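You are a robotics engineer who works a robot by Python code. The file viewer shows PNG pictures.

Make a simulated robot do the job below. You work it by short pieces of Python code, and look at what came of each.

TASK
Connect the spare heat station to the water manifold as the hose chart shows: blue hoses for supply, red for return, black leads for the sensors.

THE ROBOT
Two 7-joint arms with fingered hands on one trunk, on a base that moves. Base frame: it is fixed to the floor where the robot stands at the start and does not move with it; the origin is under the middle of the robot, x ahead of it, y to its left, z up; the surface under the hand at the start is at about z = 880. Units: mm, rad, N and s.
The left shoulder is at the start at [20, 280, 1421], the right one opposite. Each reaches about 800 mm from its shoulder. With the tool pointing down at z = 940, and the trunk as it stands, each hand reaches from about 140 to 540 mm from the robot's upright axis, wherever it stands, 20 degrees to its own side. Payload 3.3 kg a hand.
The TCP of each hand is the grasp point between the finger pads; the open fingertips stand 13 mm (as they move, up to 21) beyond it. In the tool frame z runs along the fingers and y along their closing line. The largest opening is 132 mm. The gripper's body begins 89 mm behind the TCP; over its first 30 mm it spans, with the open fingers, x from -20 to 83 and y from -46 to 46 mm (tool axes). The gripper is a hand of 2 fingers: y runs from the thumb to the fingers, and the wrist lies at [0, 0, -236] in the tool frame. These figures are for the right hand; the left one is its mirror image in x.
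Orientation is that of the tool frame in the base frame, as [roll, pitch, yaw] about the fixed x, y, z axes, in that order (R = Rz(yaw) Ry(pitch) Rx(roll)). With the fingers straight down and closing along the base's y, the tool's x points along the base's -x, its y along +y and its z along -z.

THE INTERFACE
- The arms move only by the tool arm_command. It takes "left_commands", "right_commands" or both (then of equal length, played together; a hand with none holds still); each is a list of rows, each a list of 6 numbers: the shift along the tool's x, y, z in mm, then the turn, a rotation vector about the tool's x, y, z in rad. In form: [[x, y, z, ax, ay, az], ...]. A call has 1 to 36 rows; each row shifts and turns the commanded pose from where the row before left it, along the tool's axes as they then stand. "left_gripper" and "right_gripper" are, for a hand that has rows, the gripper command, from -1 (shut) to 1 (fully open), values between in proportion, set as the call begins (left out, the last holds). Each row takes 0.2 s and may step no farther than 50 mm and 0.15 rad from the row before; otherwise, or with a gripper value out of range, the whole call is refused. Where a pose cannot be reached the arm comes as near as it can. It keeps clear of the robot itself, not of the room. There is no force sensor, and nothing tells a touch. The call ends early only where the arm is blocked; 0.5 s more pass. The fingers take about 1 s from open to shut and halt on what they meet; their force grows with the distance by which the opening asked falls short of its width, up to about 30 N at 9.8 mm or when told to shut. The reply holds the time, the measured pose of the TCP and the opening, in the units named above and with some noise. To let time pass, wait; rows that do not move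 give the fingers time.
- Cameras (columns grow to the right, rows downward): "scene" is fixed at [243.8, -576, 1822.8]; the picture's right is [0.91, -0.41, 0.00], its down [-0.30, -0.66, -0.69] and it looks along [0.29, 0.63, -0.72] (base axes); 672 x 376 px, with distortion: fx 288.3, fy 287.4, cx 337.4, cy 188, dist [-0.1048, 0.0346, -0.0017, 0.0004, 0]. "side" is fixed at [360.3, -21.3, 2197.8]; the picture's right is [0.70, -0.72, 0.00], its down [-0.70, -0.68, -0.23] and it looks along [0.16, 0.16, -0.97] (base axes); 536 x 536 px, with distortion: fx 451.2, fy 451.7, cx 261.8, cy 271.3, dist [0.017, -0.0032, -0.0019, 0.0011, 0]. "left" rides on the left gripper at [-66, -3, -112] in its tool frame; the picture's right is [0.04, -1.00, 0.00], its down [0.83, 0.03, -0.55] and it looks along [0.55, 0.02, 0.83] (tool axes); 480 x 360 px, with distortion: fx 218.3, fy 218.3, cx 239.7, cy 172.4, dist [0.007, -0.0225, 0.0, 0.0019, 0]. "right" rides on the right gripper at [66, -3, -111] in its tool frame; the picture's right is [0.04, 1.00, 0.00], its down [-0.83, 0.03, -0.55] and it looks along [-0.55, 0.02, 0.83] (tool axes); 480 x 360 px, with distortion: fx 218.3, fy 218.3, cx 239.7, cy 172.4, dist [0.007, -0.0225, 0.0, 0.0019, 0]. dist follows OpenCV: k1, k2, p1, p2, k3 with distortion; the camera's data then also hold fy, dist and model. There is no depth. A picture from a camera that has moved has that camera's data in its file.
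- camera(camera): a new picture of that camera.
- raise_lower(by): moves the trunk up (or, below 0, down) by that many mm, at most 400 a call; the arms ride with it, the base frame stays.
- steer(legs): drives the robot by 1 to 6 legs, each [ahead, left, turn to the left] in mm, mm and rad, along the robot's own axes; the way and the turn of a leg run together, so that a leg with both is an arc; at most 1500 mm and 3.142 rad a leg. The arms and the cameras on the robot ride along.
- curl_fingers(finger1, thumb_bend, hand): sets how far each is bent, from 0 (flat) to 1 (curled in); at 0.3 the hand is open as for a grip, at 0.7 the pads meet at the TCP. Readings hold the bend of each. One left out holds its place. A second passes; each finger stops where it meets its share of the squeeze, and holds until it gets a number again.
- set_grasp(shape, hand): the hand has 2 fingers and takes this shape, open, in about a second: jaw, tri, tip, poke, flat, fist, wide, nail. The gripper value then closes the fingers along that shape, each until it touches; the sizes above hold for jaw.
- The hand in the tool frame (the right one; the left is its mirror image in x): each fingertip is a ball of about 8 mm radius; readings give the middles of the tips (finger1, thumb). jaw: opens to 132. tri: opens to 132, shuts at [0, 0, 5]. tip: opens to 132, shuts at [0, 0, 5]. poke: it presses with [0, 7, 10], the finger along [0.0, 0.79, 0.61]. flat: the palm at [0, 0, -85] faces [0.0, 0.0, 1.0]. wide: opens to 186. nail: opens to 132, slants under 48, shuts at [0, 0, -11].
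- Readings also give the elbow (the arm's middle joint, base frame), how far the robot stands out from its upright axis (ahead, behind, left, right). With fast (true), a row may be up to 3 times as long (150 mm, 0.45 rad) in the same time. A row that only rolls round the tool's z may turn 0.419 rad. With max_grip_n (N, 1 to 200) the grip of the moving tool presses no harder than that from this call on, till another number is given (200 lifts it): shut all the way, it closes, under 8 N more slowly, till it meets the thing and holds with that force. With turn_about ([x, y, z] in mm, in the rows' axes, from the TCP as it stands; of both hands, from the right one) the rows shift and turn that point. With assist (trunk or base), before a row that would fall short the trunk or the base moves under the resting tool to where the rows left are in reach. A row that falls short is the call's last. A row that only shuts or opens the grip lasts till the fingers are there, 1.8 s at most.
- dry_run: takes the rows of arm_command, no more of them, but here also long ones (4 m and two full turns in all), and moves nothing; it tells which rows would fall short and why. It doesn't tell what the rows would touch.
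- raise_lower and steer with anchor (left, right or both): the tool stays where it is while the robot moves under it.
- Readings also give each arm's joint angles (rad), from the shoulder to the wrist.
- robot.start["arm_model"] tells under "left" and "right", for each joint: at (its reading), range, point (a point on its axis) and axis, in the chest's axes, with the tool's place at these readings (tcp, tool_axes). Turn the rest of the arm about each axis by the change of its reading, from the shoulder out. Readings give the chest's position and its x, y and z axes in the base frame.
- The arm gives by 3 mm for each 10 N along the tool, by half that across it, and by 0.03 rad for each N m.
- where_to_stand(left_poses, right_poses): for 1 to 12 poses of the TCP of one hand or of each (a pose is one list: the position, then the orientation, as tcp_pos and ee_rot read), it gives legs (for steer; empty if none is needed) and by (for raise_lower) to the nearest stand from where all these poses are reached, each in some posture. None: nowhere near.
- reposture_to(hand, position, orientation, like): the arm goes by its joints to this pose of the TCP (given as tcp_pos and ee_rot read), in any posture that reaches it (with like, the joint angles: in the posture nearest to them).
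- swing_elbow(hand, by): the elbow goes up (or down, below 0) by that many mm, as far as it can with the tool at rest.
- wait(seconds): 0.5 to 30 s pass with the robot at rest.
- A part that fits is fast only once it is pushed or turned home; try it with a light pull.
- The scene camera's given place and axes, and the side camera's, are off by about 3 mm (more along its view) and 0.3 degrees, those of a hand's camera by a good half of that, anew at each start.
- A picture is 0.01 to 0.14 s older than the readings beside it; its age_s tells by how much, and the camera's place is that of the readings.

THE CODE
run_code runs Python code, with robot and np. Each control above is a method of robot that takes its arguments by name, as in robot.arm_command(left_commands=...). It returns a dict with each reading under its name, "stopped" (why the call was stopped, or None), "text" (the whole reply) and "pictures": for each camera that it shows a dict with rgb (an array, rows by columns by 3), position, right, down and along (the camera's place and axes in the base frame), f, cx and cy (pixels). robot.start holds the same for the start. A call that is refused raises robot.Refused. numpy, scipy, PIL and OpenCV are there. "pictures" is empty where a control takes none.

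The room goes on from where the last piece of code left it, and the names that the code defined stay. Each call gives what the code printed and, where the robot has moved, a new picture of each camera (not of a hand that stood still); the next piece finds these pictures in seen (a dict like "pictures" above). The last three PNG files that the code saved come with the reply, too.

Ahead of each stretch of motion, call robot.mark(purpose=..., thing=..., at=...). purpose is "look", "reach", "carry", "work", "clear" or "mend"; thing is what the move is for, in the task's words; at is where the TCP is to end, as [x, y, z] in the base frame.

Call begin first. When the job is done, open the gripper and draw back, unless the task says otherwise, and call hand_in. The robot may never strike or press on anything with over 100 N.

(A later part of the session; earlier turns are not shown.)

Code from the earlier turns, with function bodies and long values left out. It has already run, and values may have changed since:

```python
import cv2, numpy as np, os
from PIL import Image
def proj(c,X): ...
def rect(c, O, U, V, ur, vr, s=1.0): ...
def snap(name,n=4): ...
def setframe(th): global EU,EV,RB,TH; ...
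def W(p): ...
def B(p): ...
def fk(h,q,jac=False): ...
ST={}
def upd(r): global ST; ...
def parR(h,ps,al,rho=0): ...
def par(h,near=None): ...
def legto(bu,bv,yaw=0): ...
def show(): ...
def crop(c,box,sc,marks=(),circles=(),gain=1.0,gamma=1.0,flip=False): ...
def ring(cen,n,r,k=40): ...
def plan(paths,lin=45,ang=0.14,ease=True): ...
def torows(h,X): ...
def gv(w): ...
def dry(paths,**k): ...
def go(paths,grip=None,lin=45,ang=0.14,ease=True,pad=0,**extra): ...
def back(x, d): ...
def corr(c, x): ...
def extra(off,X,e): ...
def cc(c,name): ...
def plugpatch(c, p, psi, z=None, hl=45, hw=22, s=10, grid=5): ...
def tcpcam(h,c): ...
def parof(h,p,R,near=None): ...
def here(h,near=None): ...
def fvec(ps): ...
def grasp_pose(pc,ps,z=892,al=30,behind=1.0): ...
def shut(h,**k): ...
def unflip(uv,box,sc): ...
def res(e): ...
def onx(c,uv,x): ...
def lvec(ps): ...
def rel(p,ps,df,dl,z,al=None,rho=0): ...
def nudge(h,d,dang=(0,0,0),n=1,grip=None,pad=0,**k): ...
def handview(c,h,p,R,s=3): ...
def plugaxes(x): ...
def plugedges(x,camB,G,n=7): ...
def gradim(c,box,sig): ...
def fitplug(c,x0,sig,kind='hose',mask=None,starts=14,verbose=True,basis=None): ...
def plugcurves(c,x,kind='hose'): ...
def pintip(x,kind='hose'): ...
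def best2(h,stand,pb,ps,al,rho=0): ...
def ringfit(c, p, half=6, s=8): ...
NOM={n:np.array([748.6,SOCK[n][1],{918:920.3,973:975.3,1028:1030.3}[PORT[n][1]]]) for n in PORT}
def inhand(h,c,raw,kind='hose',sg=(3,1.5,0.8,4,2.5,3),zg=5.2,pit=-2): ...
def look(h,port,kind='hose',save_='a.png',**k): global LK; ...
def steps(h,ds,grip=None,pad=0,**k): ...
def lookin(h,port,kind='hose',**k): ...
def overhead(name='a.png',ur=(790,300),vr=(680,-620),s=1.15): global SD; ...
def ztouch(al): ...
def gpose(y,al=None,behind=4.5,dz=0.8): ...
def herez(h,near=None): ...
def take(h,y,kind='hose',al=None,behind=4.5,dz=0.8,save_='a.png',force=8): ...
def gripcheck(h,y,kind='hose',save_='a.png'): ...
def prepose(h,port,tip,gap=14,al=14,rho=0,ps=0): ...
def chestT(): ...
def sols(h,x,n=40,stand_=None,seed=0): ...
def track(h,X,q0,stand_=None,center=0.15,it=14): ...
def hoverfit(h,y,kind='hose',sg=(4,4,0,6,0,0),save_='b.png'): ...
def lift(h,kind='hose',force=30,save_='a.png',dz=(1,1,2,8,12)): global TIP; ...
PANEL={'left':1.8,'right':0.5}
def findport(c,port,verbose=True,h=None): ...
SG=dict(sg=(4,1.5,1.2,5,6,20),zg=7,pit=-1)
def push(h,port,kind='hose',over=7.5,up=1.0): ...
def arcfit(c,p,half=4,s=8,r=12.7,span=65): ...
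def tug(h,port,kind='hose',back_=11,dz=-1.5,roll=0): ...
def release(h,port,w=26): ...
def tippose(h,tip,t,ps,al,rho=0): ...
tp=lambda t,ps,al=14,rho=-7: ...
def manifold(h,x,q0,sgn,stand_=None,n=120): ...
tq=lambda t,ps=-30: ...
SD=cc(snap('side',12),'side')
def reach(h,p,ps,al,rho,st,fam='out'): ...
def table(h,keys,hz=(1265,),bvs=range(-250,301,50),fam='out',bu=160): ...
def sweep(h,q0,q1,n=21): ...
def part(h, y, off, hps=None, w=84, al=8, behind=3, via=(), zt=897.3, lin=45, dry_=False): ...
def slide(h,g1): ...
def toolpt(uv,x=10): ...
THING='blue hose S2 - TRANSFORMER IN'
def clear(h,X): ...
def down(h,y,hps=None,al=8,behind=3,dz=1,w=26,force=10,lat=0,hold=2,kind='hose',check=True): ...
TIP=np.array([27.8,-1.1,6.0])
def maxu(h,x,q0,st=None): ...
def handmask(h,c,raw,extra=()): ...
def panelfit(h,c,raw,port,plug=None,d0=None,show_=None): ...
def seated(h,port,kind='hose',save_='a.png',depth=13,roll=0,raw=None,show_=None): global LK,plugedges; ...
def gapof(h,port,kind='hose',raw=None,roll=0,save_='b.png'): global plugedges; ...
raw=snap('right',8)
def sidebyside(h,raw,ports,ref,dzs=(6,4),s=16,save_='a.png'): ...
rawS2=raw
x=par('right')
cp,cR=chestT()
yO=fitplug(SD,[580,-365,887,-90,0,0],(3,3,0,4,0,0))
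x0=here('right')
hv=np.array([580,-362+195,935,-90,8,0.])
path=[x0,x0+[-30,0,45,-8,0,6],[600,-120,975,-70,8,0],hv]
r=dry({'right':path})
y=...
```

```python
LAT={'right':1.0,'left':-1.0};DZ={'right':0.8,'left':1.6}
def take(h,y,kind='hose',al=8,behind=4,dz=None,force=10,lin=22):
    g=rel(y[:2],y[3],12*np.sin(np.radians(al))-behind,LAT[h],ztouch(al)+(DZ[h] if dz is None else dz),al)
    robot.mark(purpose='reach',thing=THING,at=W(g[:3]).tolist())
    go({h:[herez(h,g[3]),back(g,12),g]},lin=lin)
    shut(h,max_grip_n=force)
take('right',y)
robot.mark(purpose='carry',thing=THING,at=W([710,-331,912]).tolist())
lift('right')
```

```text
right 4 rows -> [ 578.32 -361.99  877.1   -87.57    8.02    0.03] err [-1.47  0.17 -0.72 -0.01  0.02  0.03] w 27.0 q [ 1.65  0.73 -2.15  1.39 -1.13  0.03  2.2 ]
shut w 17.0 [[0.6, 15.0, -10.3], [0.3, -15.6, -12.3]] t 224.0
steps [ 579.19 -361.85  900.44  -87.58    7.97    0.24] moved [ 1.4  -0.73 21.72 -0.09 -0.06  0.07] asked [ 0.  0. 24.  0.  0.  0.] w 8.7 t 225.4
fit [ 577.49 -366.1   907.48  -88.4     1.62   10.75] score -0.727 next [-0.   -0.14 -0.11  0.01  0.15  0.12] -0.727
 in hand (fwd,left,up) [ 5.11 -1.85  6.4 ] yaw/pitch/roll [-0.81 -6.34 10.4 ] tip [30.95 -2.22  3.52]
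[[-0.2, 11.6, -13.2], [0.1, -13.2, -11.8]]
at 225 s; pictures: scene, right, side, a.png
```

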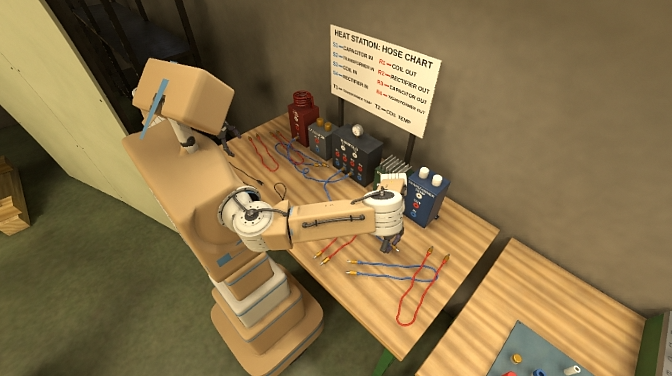

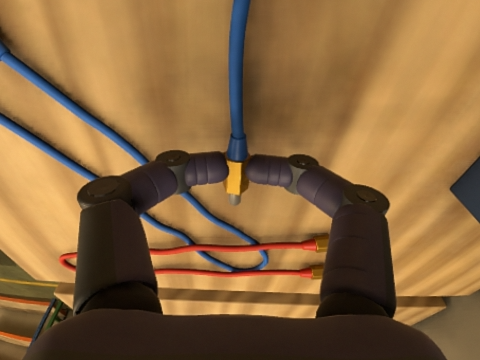

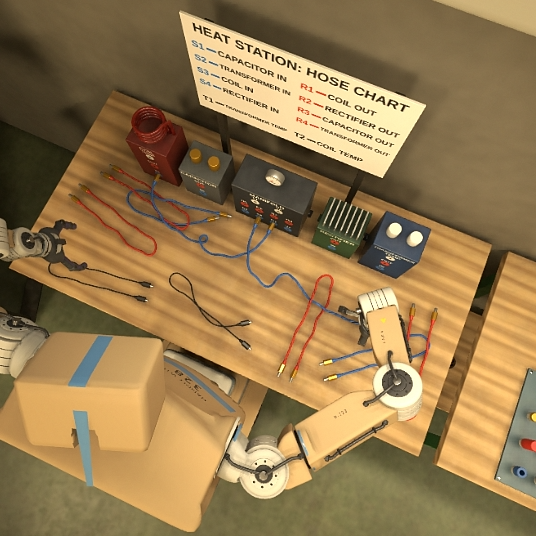

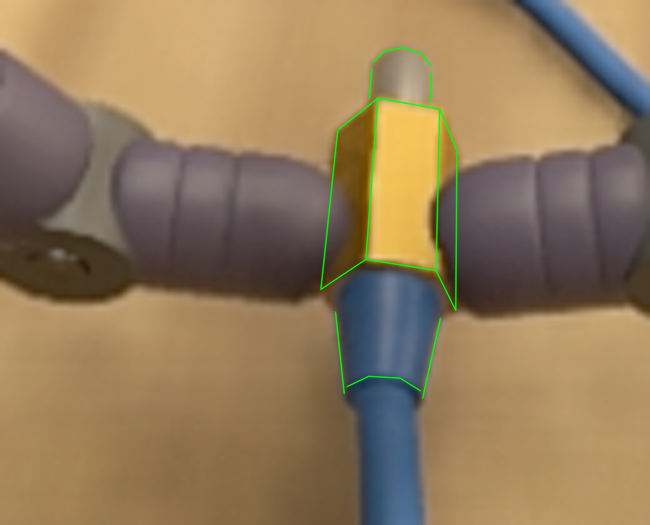

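```python
def look(h,port,kind='hose',save_='a.png',**k):
    global LK,TIP
    raw=snap(h,4);c=cc(raw,h);y=inhand(h,c,raw,kind,**(k or SG));t=pintip(y,kind);ax=plugaxes(y)[:,0]
    pp=panelfit(h,c,raw,port,(t-ax*3,t-ax*60,6));d=pp-t
    print('tip->port',d,'plug yaw/pitch',y[3:5]);LK=dict(c=c,raw=raw,y=y,pp=pp,d=d)
    bx=(195,105,305,235)
    Image.fromarray(np.hstack([crop(c,bx,6,[W(pp)],plugcurves(c,y,kind)+[ring(W(pp),EU,r_) for r_ in(4.5,12.7)],gamma=0.65,flip=True),crop(c,bx,6,gamma=0.65,flip=True)])).save(save_)
    return d
def approach(h,port,via,rho=0,al=14,gap=9,lin=35,ang=0.13,near=None,run=True,ps=0):
    pp=prepose(h,port,TIP,gap=gap,al=al,rho=rho,ps=ps);x0=herez(h,near)
    path=[x0]+list(via)+[pp+[-24,0,6,0,0,0],pp];X=plan({h:path},lin=lin,ang=ang)[h];cl=clear(h,X)
    X2=np.vstack([X]+[pp+[d,0,4,0,0,0] for d in np.linspace(8,gap+25,3)])
    rows=torows(h,X2);t=robot.dry_run(**{h+'_commands':rows[:36]})['text'].split('\n')[0];print(len(X)-1,'rows; clearance %.0f;'%cl,t)
    if run=='force' or run and 'every row' in t and cl>4:
        robot.mark(purpose='carry',thing=THING,at=W(pp[:3]).tolist());go({h:path},lin=lin,ang=ang);return True
    return False
if approach('right','tr_in',[[612,-368,922,-55,10,0]],near=-88): d=look('right','tr_in')
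```

```text
14 rows; clearance 29; every row is in reach
right 14 rows -> [ 709.15 -327.77  912.      0.35   14.09    0.09] err [0.22 0.2  1.31 0.35 0.09 0.09] w 8.3 q [ 1.65  0.55 -2.18  0.97 -0.89  0.24  0.55]
fit [ 713.02 -328.47  920.89   -1.2    11.26   -0.12] score -0.709 next [ 0.    0.   -0.02 -0.   -0.03  0.16] -0.709
 in hand (fwd,left,up) [ 4.27 -1.32  6.76] yaw/pitch/roll [-1.43 -2.86 -0.55] tip [30.23 -1.97  5.46]
panel shift [ 0.79  0.28 -1.  ] pts 67 rings 2
tip->port [10.87 -1.9  -6.67] plug yaw/pitch [-1.2  11.26]
at 229 s; pictures: scene, right, side, a.png
```

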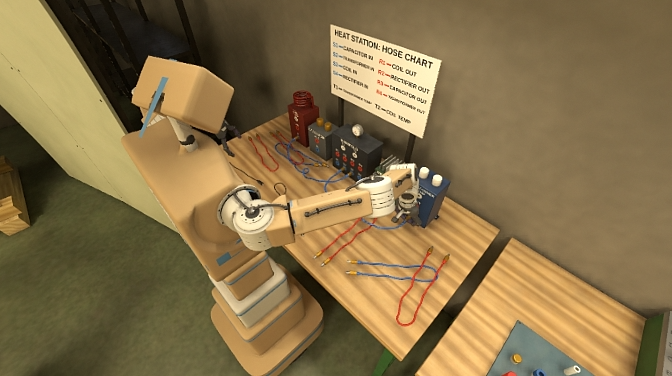

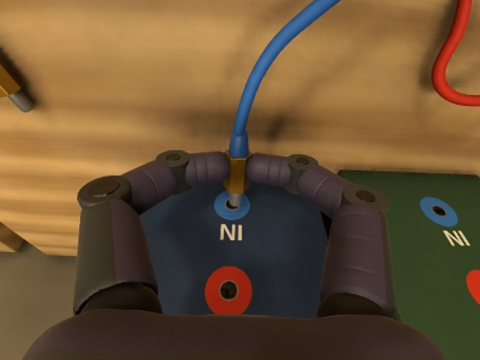

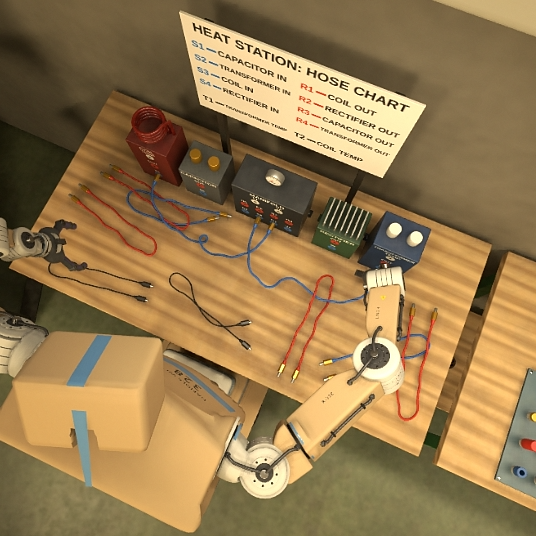

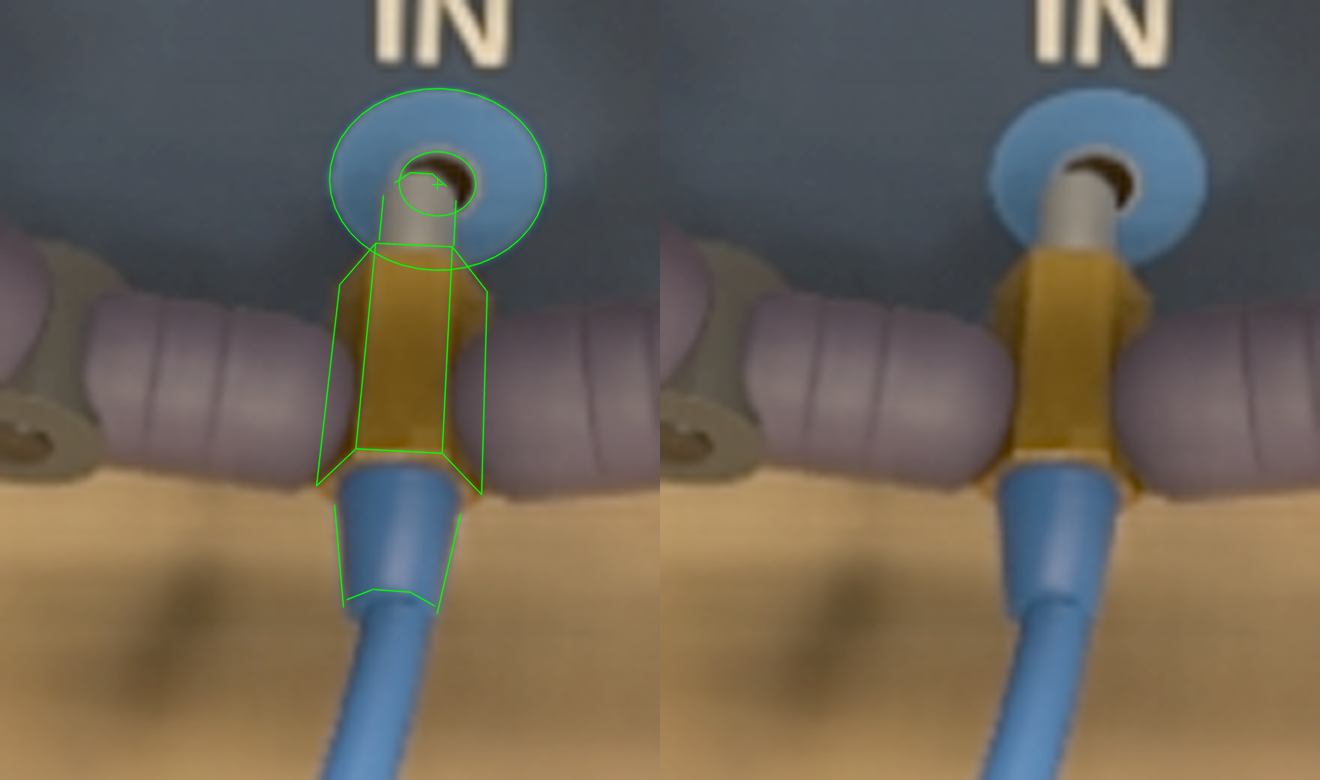

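```python
def prepose(h,port,tip,gap=14,al=14,rho=0,ps=0):
    R=RB.T@parR('left',ps,al,rho);t=R@np.array([tip[0],-np.clip(tip[1],-1.3,1.3),-5.7])
    return np.r_[NOM[port]+[PANEL[h]-gap-2,.6,-1.2]-t,ps,al,rho]
nudge('right',d-[2,0,0],n=2)
d=look('right','tr_in')
```

```text
nudge [ 718.34 -330.76  906.07    0.22   13.92    0.14] moved [ 7.81 -3.61 -7.23 -0.06 -0.21  0.07] w 8.3 t 230.1
fit [ 720.37 -332.1   913.99   -1.06   10.49    0.18] score -0.711 next [ 0.38  0.01 -0.32 -0.    0.26  0.01] -0.711
 in hand (fwd,left,up) [ 3.87 -1.32  7.2 ] yaw/pitch/roll [-1.23 -3.42 -0.27] tip [29.82 -1.88  5.65]
panel shift [-0.24 -1.36 -1.88] pts 62 rings 2
tip->port [ 2.43  0.03 -0.31] plug yaw/pitch [-1.06 10.49]
at 230 s; pictures: scene, right, side, a.png
```

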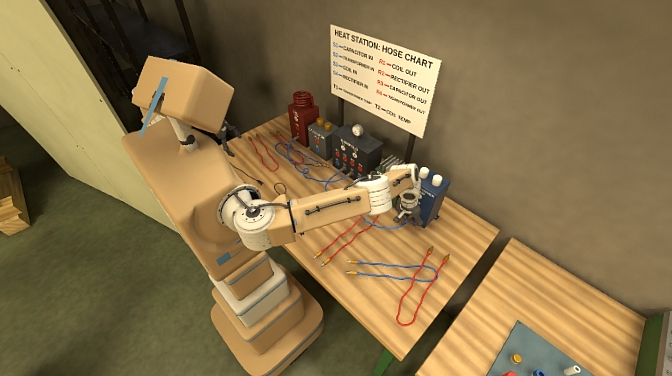

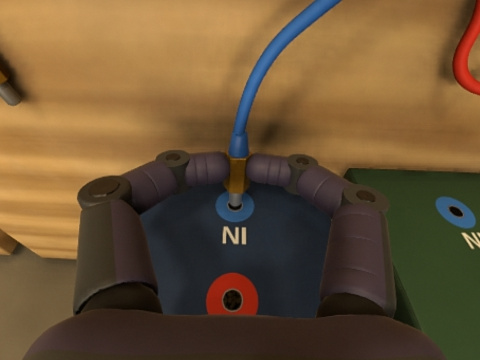

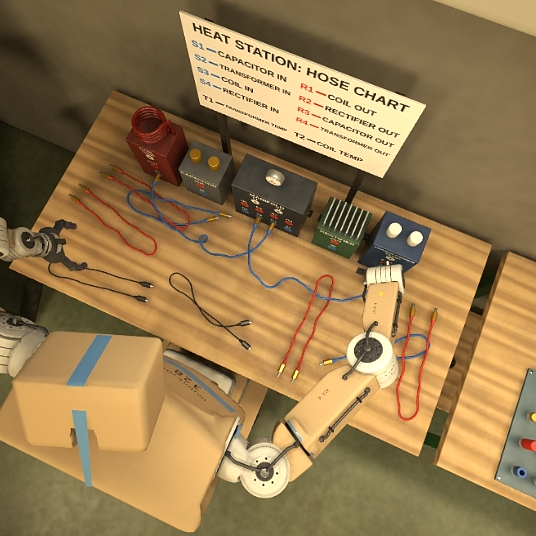

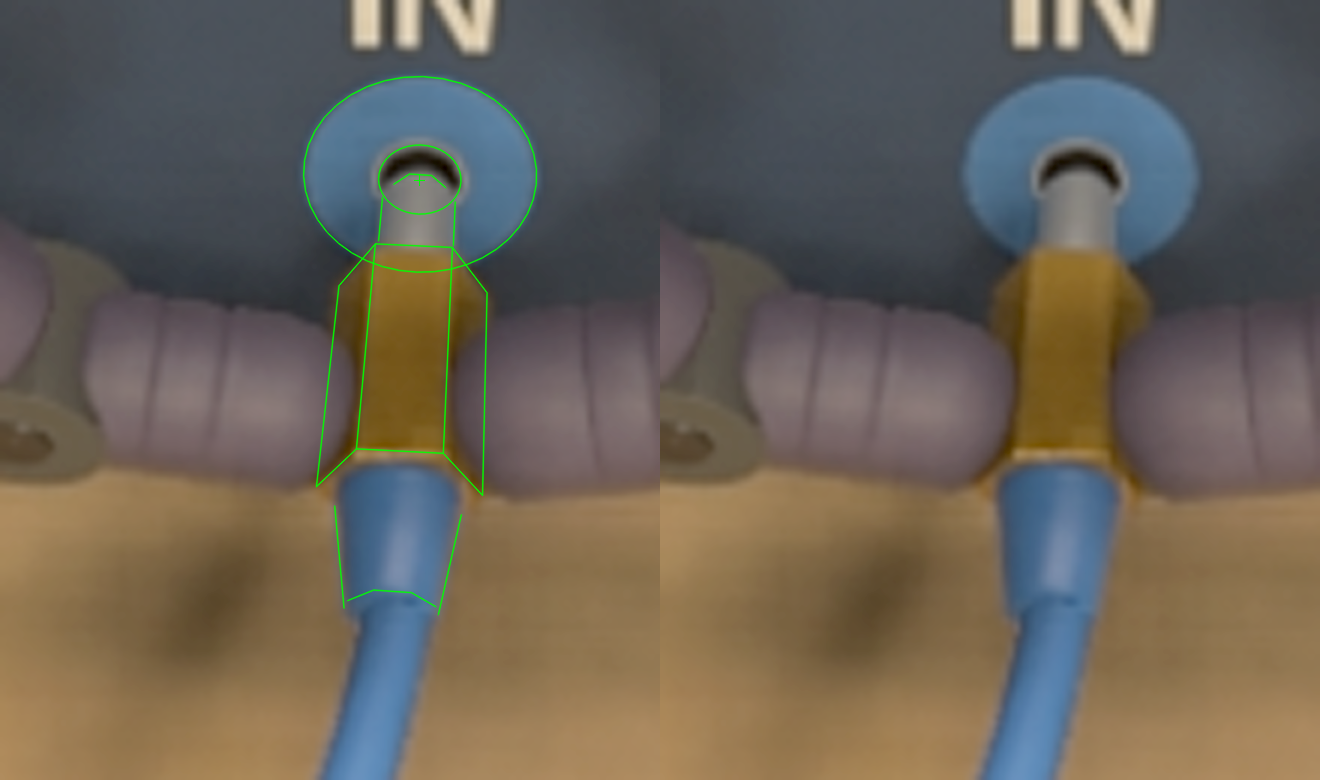

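```python
def depthof(h,port,raw=None,pp=None):
    raw=raw or LK['raw'];c=cc(raw,h)
    if pp is None: pp=panelfit(h,c,raw,port,(NOM[port]-[5,0,1],NOM[port]-[45,0,1],8))
    n=B(c['position'])-pp;n[0]=0;n/=np.linalg.norm(n);l=np.cross([1,0,0],n);s=np.arange(17,36,0.1);im=c['rgb'].astype(np.float32);out=[]
    for a in(-.25,0,.25):
        X=pp-s[:,None]*[1,0,0]+6*(np.cos(a)*n+np.sin(a)*l);q=proj(c,W(X)).astype(np.float32)[None];v=cv2.remap(im,q[...,0],q[...,1],cv2.INTER_CUBIC)[0]
        f=(v[:,1]-v[:,2])/(v.sum(1)+30) if port[0]=='S' or port.endswith('_in') else (2*v[:,1]-v[:,0]-v[:,2]*.5)/(v.sum(1)+30)
        hi,lo=np.median(f[:35]),np.median(f[-60:]);k=np.where((f-lo)/(hi-lo)>.5)[0];out.append(s[k[k<150].max()])
    print(port,'cone starts %.1f mm from the panel'%np.mean(out),np.round(out,1));return np.mean(out)
depthof('right','S2',rawS2);depthof('right','S3',rawS2)
robot.mark(purpose='work',thing='push the blue plug into TRANSFORMER IN',at=W(here('right')[:3]+[16,0,5]).tolist())
push('right','tr_in',over=10);depthof('right','tr_in',pp=LK['pp'])
```

```text
panel shift [ 1.47  0.36 -0.45] pts 185 rings 8
S2 cone starts 25.5 mm from the panel [25.4 25.5 25.6]
panel shift [ 1.47  0.36 -0.45] pts 185 rings 8
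S3 cone starts 25.0 mm from the panel [24.7 25.  25.4]
steps [ 738.56 -332.03  910.05   -0.09   13.34    0.1 ] moved [20.22 -1.27  3.98 -0.31 -0.58 -0.04] asked [26.43 -0.45  5.43  0.    0.    0.  ] w 8.3 t 232.1
panel shift [ 0.43 -1.43 -1.26] pts 53 rings 2
fit [ 733.91 -332.69  919.     -0.04    0.16   -2.15] score -0.544 next [ 0.02 -0.02  0.03 -0.05 -0.03 -0.28] -0.544
GAP body-panel 3.1 port [ 749.03 -332.61  919.04] plug in hand [ 2.45 -0.66 -9.78]
tr_in cone starts 31.4 mm from the panel [30.3 31.9 31.9]
at 232 s; pictures: scene, right, side, a.png
```

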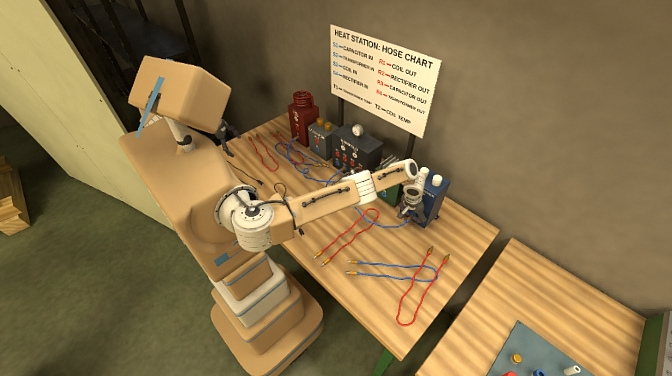

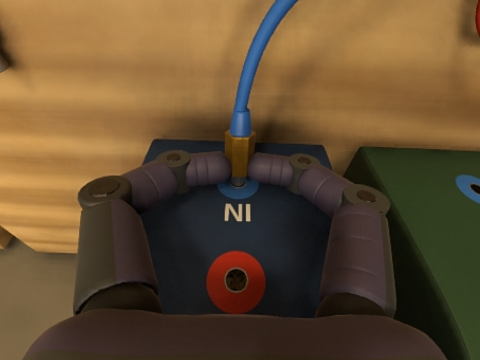

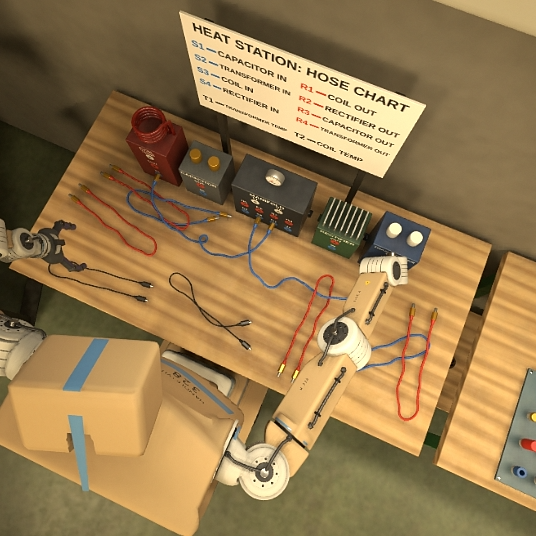

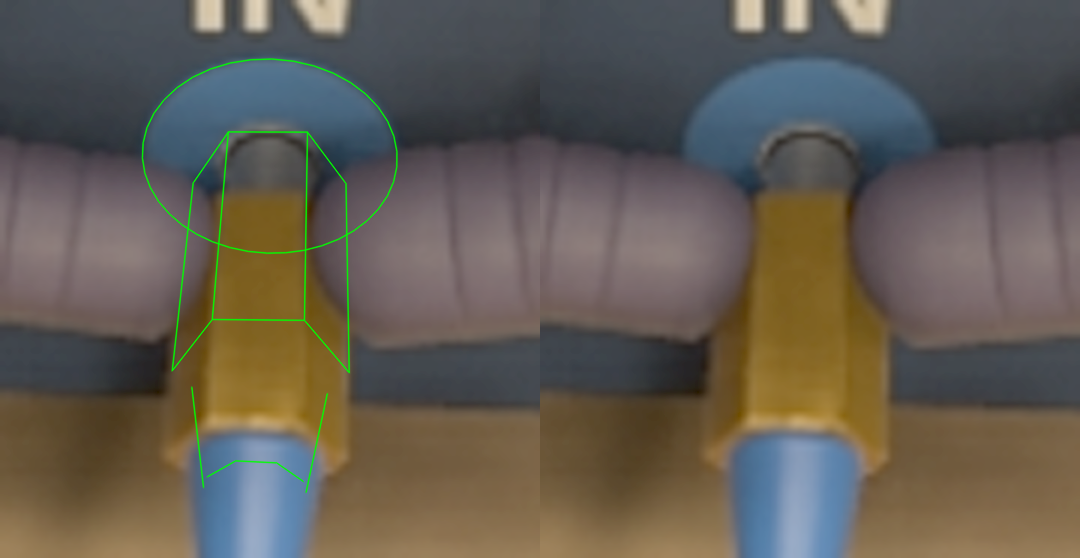

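```python
raw=snap('right',8);c=cc(raw,'right');pp=panelfit('right',c,raw,'tr_in',(NOM['tr_in']-[0,0,1],NOM['tr_in']-[55,0,3],8));m=handmask('right',c,raw)
def mask(pts): q=np.clip(pts.astype(int),0,[479,359]);return m[q[...,1],q[...,0]].astype(float)+1e-6
y=fitplug(c,np.r_[pp-[23,0,2],0,4,0],[3,1,2,2,4,6],'hose',mask);print('tip-port',pintip(y)-pp,'TCP',here('right'),ST['right_fingertips']);show()
Image.fromarray(np.hstack([crop(c,(195,90,285,215),7,[],plugcurves(c,y)+[ring(W(pp),EU,r_) for r_ in(4.5,12.7)],gamma=0.6,flip=True),crop(c,(195,90,285,215),7,gamma=0.6,flip=True)])).save('a.png')
SC=cc(snap('scene',8),'scene');u,v=proj(SC,W(pp)).astype(int);Image.fromarray(crop(SC,(u-35,v-35,u+25,v+20),12,gamma=0.7)).save('b.png')
```

```text
panel shift [ 0.43 -1.43 -1.26] pts 53 rings 2
fit [ 726.4  -332.41  916.96    0.73    3.27   -0.39] score -0.665 next [ 0.05  0.09  0.24 -0.15  0.79  1.24] -0.664
tip-port [ 3.33  0.53 -0.59] TCP [ 738.56 -332.03  910.05   -0.09   13.34    0.1 ] [[0.1, 12.9, -10.6], [-0.3, -12.7, -12.5]]
t 232.1 stand [156.12  59.68  -0.16] chest [124.8, 114.4, 1280.3]
left [443.09 465.58 993.6  -50.16  15.    11.94] w 93.3 q [ 0.48  1.53 -0.41  2.46 -1.38 -0.19 -0.01] tips [[0.0, 55.6, 5.2], [0.5, -55.5, 5.0]]
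right [ 737.86 -331.67  910.4    -0.05   13.46    0.09] w 8.3 q [ 1.5   0.27 -2.34  0.38 -0.86  0.6   0.45] tips [[0.1, 12.9, -10.6], [-0.3, -12.7, -12.5]]
at 232 s; pictures: a.png, b.png
```

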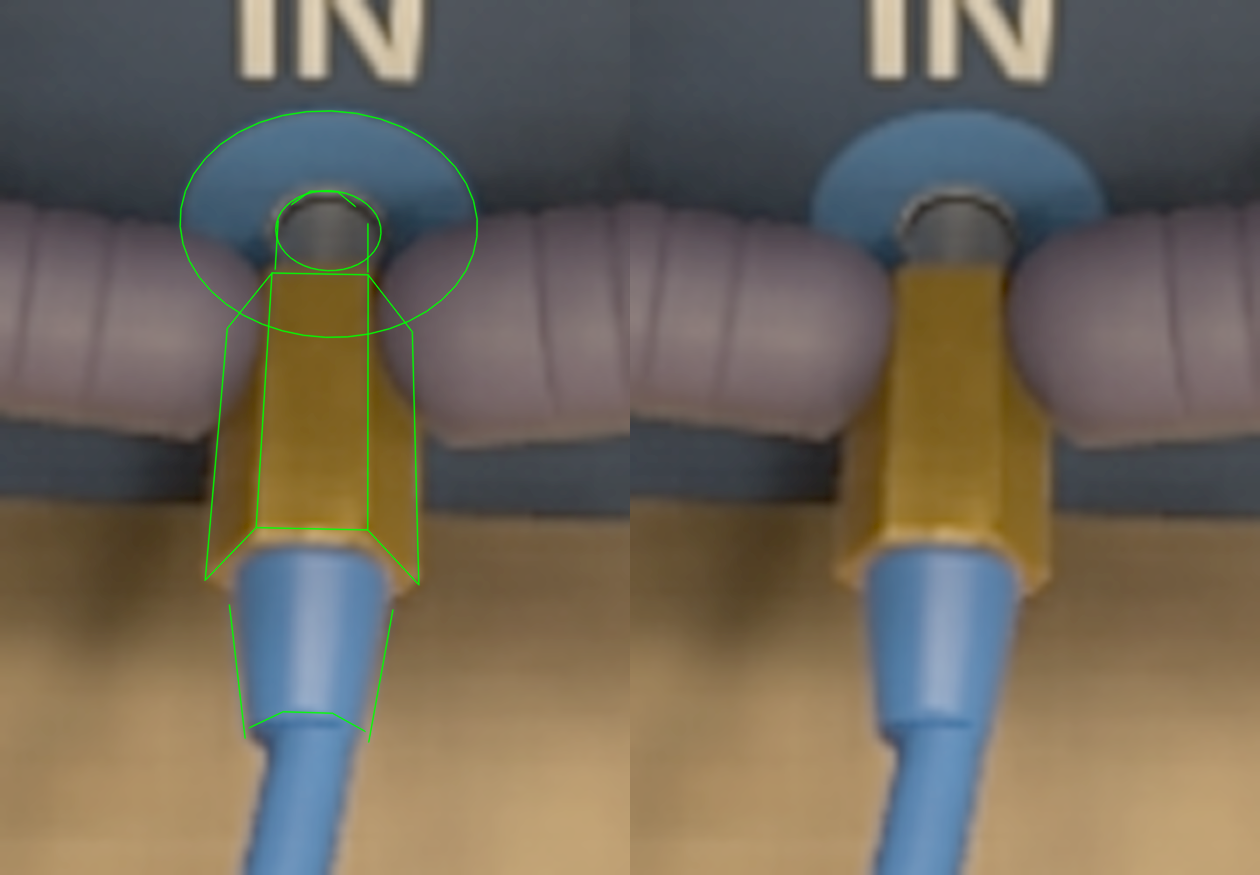

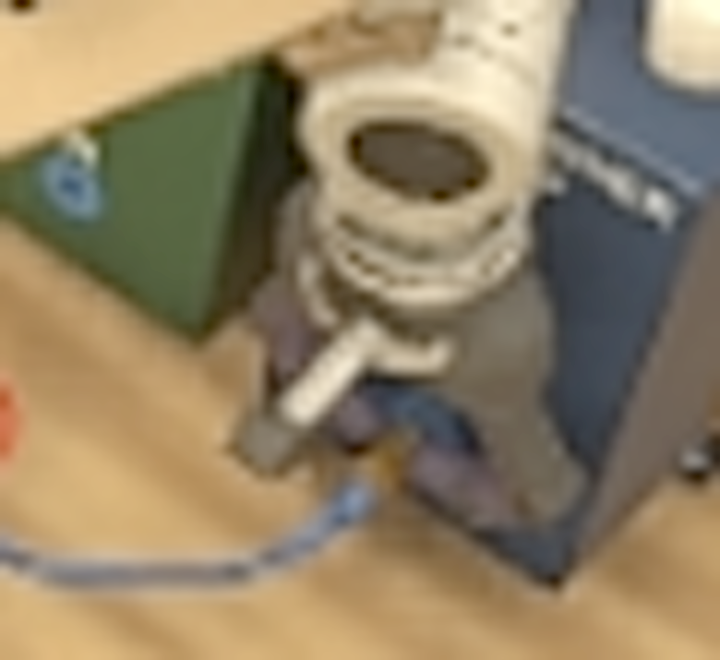

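```python
def plugnow(h,port,kind='hose',out=23,save_='a.png',sig=(3,1,2,2,4,10),roll=0):
    global LK
    raw=snap(h,6);c=cc(raw,h);pp=panelfit(h,c,raw,port,(NOM[port]-[0,0,1],NOM[port]-[55,0,3],8));m=handmask(h,c,raw)
    def mask(pts): q=np.clip(pts.astype(int),0,[479,359]);return m[q[...,1],q[...,0]].astype(float)+1e-6
    y=fitplug(c,np.r_[pp-[out,0,1],0,2,roll],sig,kind,mask);x=here(h);print('tip-port',pintip(y,kind)-pp,'TCP-port',x[:3]-pp,'w',ST[h+'_grip_width']);LK=dict(c=c,raw=raw,y=y,pp=pp,d=pp-pintip(y,kind))
    Image.fromarray(np.hstack([crop(c,(195,90,285,215),7,[],plugcurves(c,y,kind)+[ring(W(pp),EU,r_) for r_ in(4.5,12.7)],gamma=0.6,flip=True),crop(c,(195,90,285,215),7,gamma=0.6,flip=True)])).save(save_)
    return y
robot.mark(purpose='mend',thing='blue plug wedged in TRANSFORMER IN',at=W(here('right')[:3]+[4,0,2]).tolist())
steps('right',[(-3,0,0.6),(-1.5,-.2,1.2),(1.5,0,0.2),(2,0,0)])
plugnow('right','tr_in',out=21)
```

```text
steps [ 740.31 -330.16  911.35    0.07   13.4     0.09] moved [ 1.75  1.87  1.3   0.17  0.06 -0.01] asked [-1.  -0.2  2.   0.   0.   0. ] w 7.6 t 233.3
panel shift [ 1.06  0.12 -1.69] pts 53 rings 2
fit [ 727.2  -330.58  918.6     0.27   -0.33    0.61] score -0.657 next [ 0.18  0.18 -0.14  0.96 -0.15  0.17] -0.655
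tip-port [ 3.54  0.61 -0.16] TCP-port [-9.36  0.91 -7.26] w 7.6
at 233 s; pictures: scene, side, a.png
```

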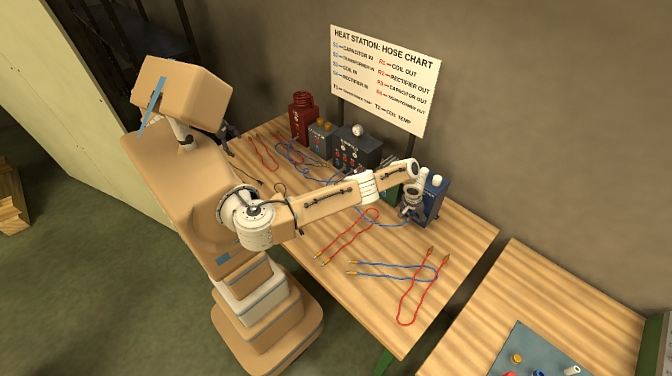

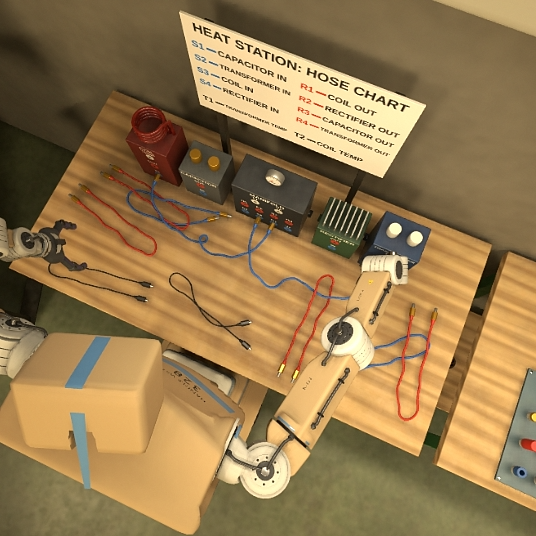

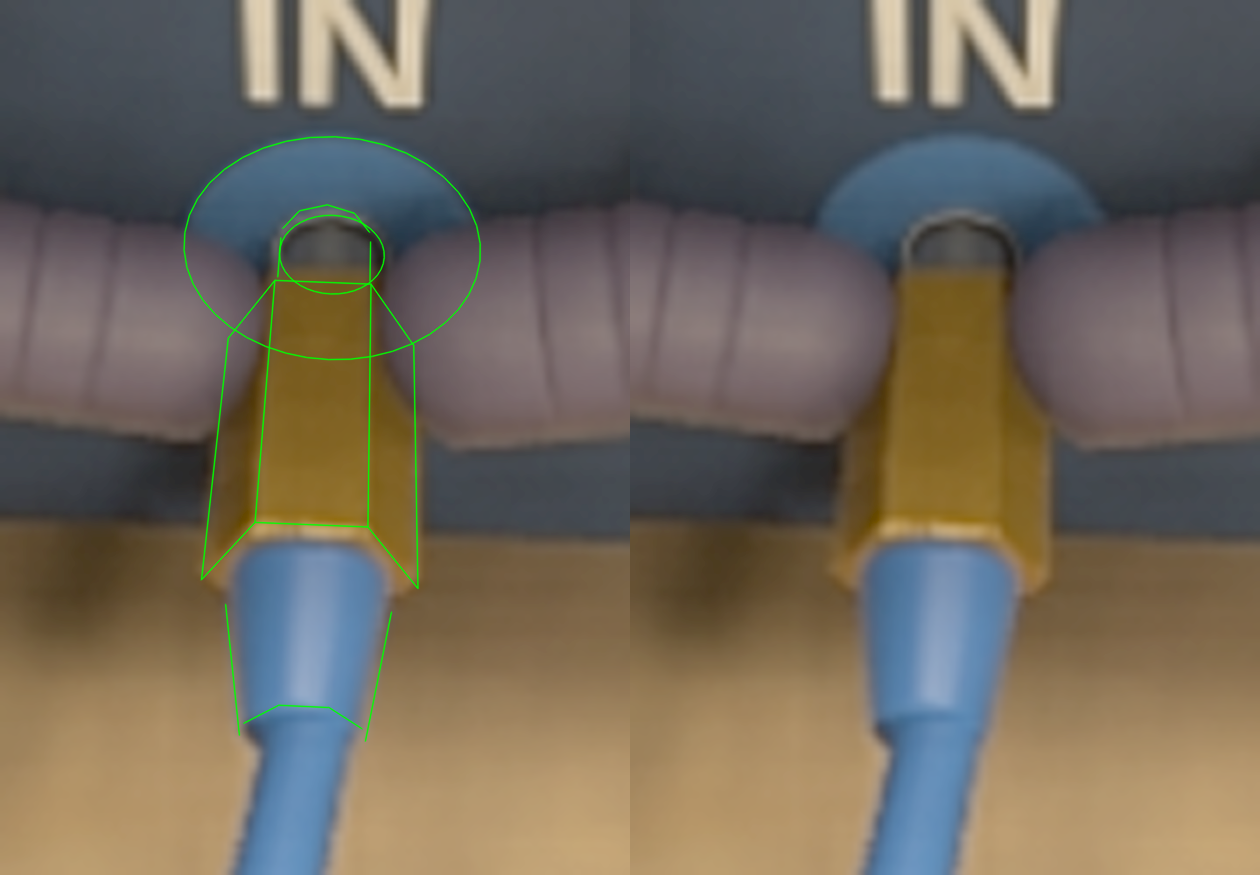

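```python
steps('right',[(0.5,-.4,0.5),(0.5,-.4,0.5),(0.5,-.2,0.5),(0.5,0,0.5)])
plugnow('right','tr_in',out=19)
```

```text
steps [ 740.23 -331.07  911.57    0.06   13.29    0.08] moved [-0.08 -0.91  0.22 -0.01 -0.11 -0.01] asked [ 2. -1.  2.  0.  0.  0.] w 7.6 t 234.3
panel shift [ 0.69 -0.58 -1.4 ] pts 53 rings 2
fit [ 727.37 -331.31  918.45    0.41   -0.34    0.02] score -0.647 next [-0.08 -0.02  0.07  0.05 -0.04 -0.09] -0.647
tip-port [ 4.07  0.64 -0.6 ] TCP-port [-9.07  0.7  -7.33] w 7.6
at 234 s; pictures: scene, side, a.png
```

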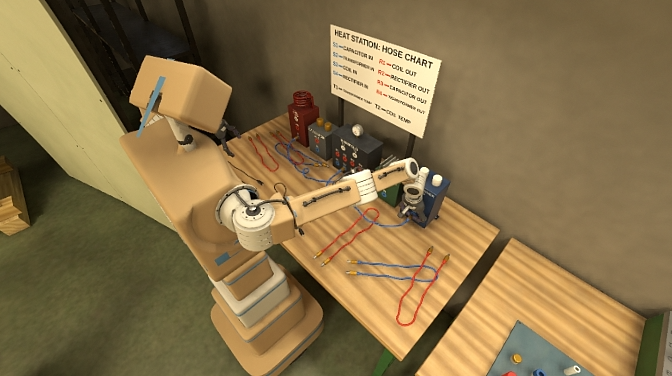

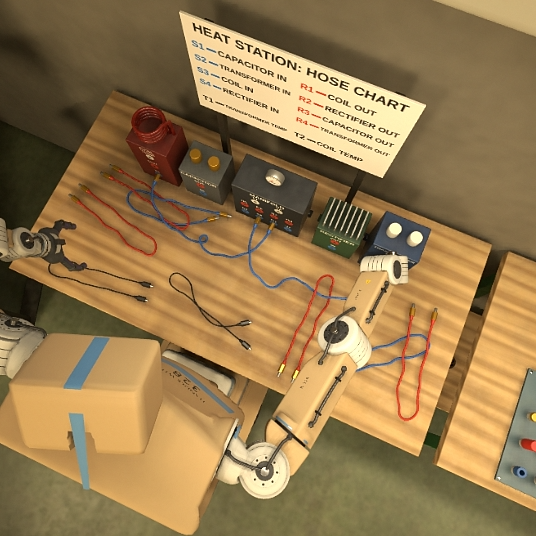

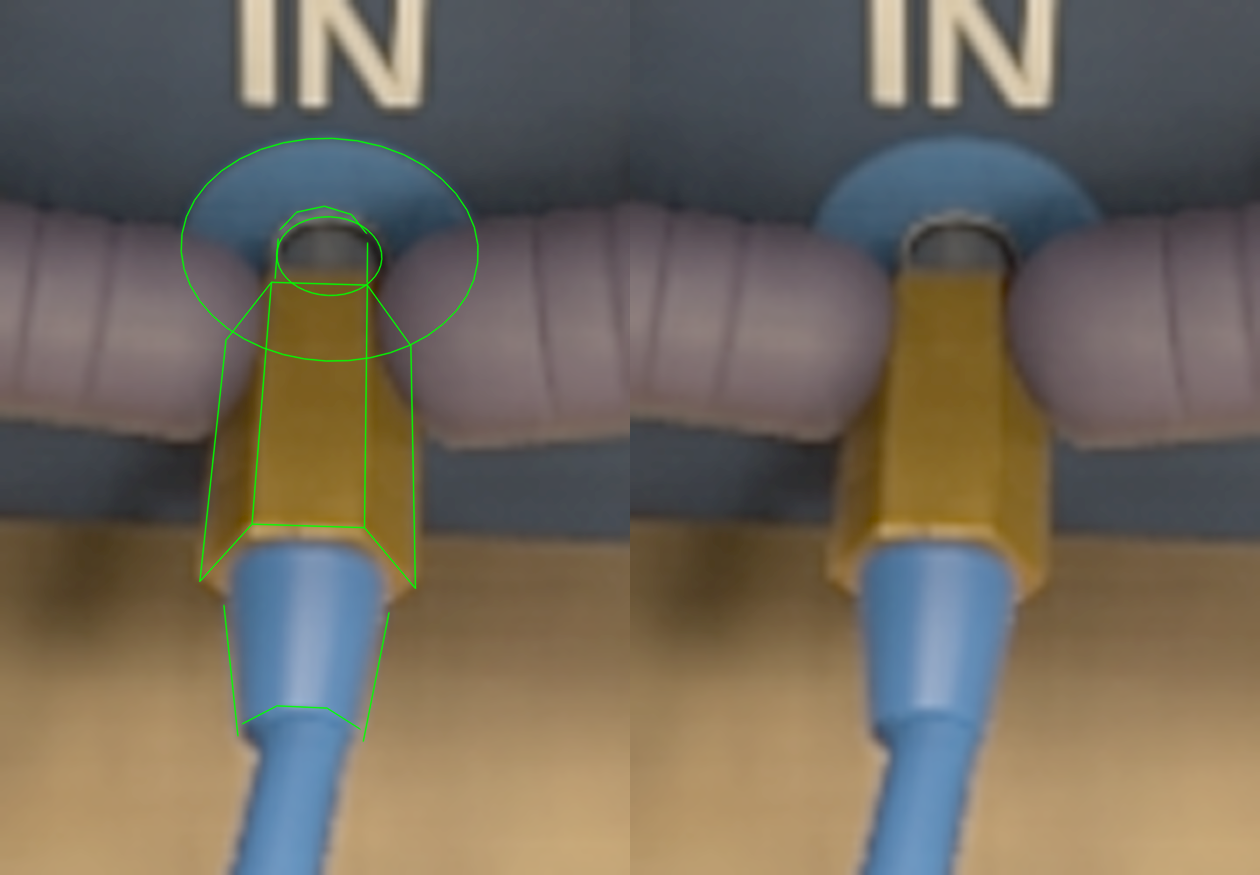

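```python
steps('right',[(-3,0,-1.2),(-3,0,-1.3),(-1.5,0,-0.5)])
show();plugnow('right','tr_in',out=22)
```

```text
steps [ 739.25 -330.82  911.6     0.14   13.56    0.04] moved [-0.98  0.25  0.03  0.07  0.27 -0.04] asked [-7.5  0.  -3.   0.   0.   0. ] w 7.6 t 235.3
t 235.3 stand [156.34  59.71  -0.05] chest [130.0, 116.5, 1279.9]
left [445.82 464.9  990.8  -50.18  14.94  11.89] w 93.3 q [ 0.48  1.54 -0.42  2.47 -1.36 -0.19 -0.01] tips [[0.0, 55.6, 5.2], [0.5, -55.5, 5.0]]
right [ 739.98 -330.53  911.      0.14   13.52   -0.09] w 7.6 q [ 1.52  0.32 -2.21  0.45 -0.93  0.48  0.38] tips [[0.1, 12.9, -10.6], [-0.3, -12.7, -11.5]]
panel shift [-0.06 -0.57 -1.47] pts 54 rings 2
fit [ 726.32 -331.24  918.62   -0.16   -0.01   -0.35] score -0.657 next [ 0.14 -0.   -0.17 -0.04  0.06  0.16] -0.657
tip-port [ 3.78  0.45 -0.21] TCP-port [-9.29  0.94 -7.23] w 7.6
at 235 s; pictures: scene, side, a.png
```

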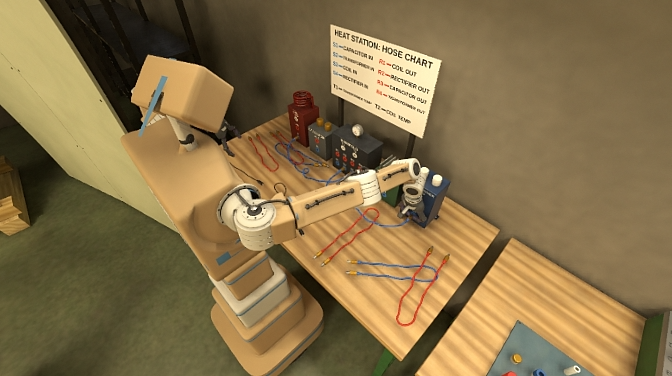

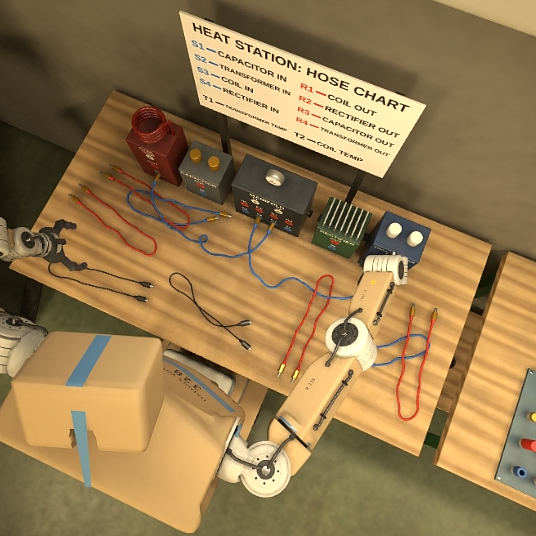

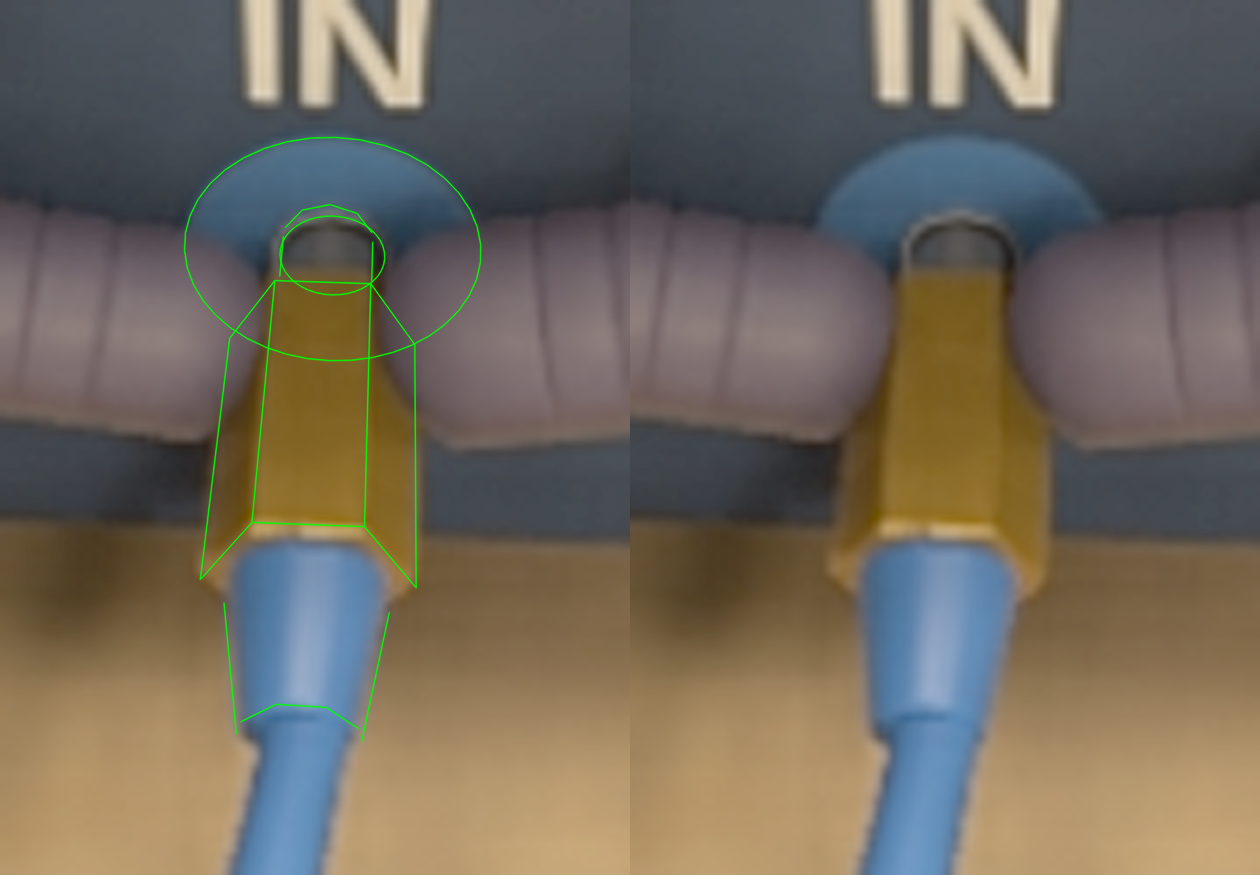

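```python
steps('right',[(2.2,-.3,-.3),(2.2,0,0),(2.2,0,0),(1.5,0,0)])
print(ST['chest position']);plugnow('right','tr_in',out=20)
```

```text
steps [ 742.31 -331.2   912.21    0.09   13.31    0.11] moved [ 3.06 -0.38  0.61 -0.05 -0.25  0.07] asked [ 8.1 -0.3 -0.3  0.   0.   0. ] w 8.5 t 236.8
[126.3, 116.3, 1280.3]
panel shift [ 0.   -0.48 -1.34] pts 53 rings 2
fit [ 728.01 -331.18  918.45   -0.32   -2.01   -1.14] score -0.610 next [ 0.41  0.02 -0.4  -0.02  0.33  0.23] -0.609
tip-port [ 5.39  0.34 -1.42] TCP-port [-6.29  0.47 -6.76] w 8.5
at 237 s; pictures: scene, right, side, a.png
```

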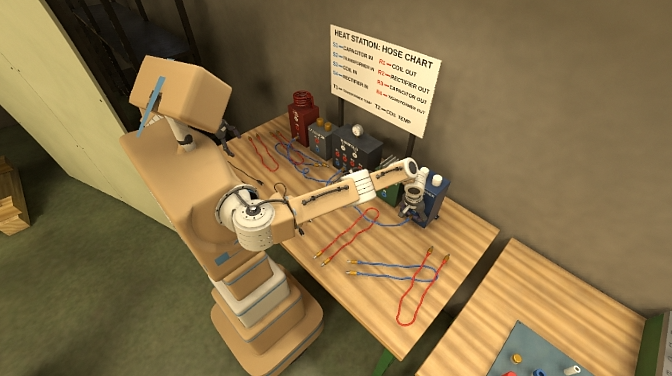

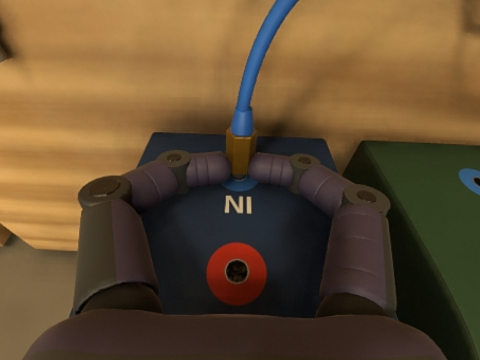

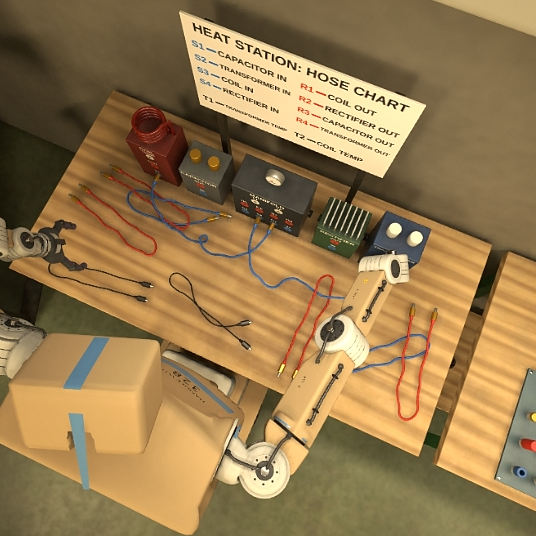

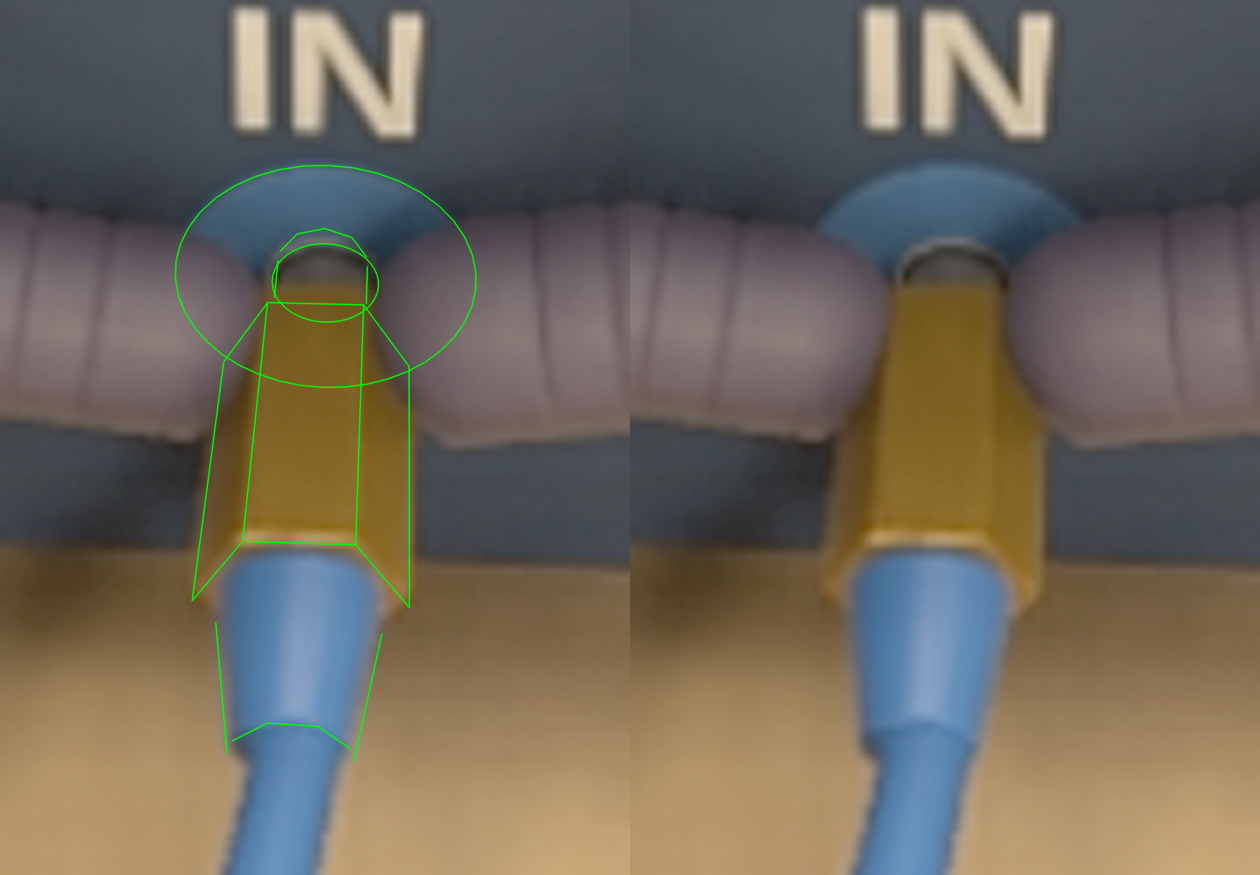

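```python
robot.mark(purpose='mend',thing='blue plug half in TRANSFORMER IN',at=W(here('right')[:3]+[-18,0,-4]).tolist())
steps('right',[(-6,0,0),(-8,0.3,-2.2),(-7.5,0.2,-2.4)],grip=gv(24))
plugnow('right','tr_in',out=20)
```

```text
steps [ 726.18 -332.01  909.3     0.13   13.75   -0.03] moved [-16.13  -0.81  -2.91   0.05   0.44  -0.15] asked [-21.5   0.5  -4.6   0.    0.    0. ] w 25.1 t 238.5
panel shift [ 1.06 -1.43 -0.6 ] pts 63 rings 2
fit [ 729.67 -332.03  920.08   -1.29   -1.46   -3.44] score -0.653 next [ 0.13  0.02 -0.1   0.03  0.03  0.32] -0.653
tip-port [ 6.    0.   -0.29] TCP-port [-23.48   0.6  -10.4 ] w 25.1
at 239 s; pictures: scene, right, side, a.png
```

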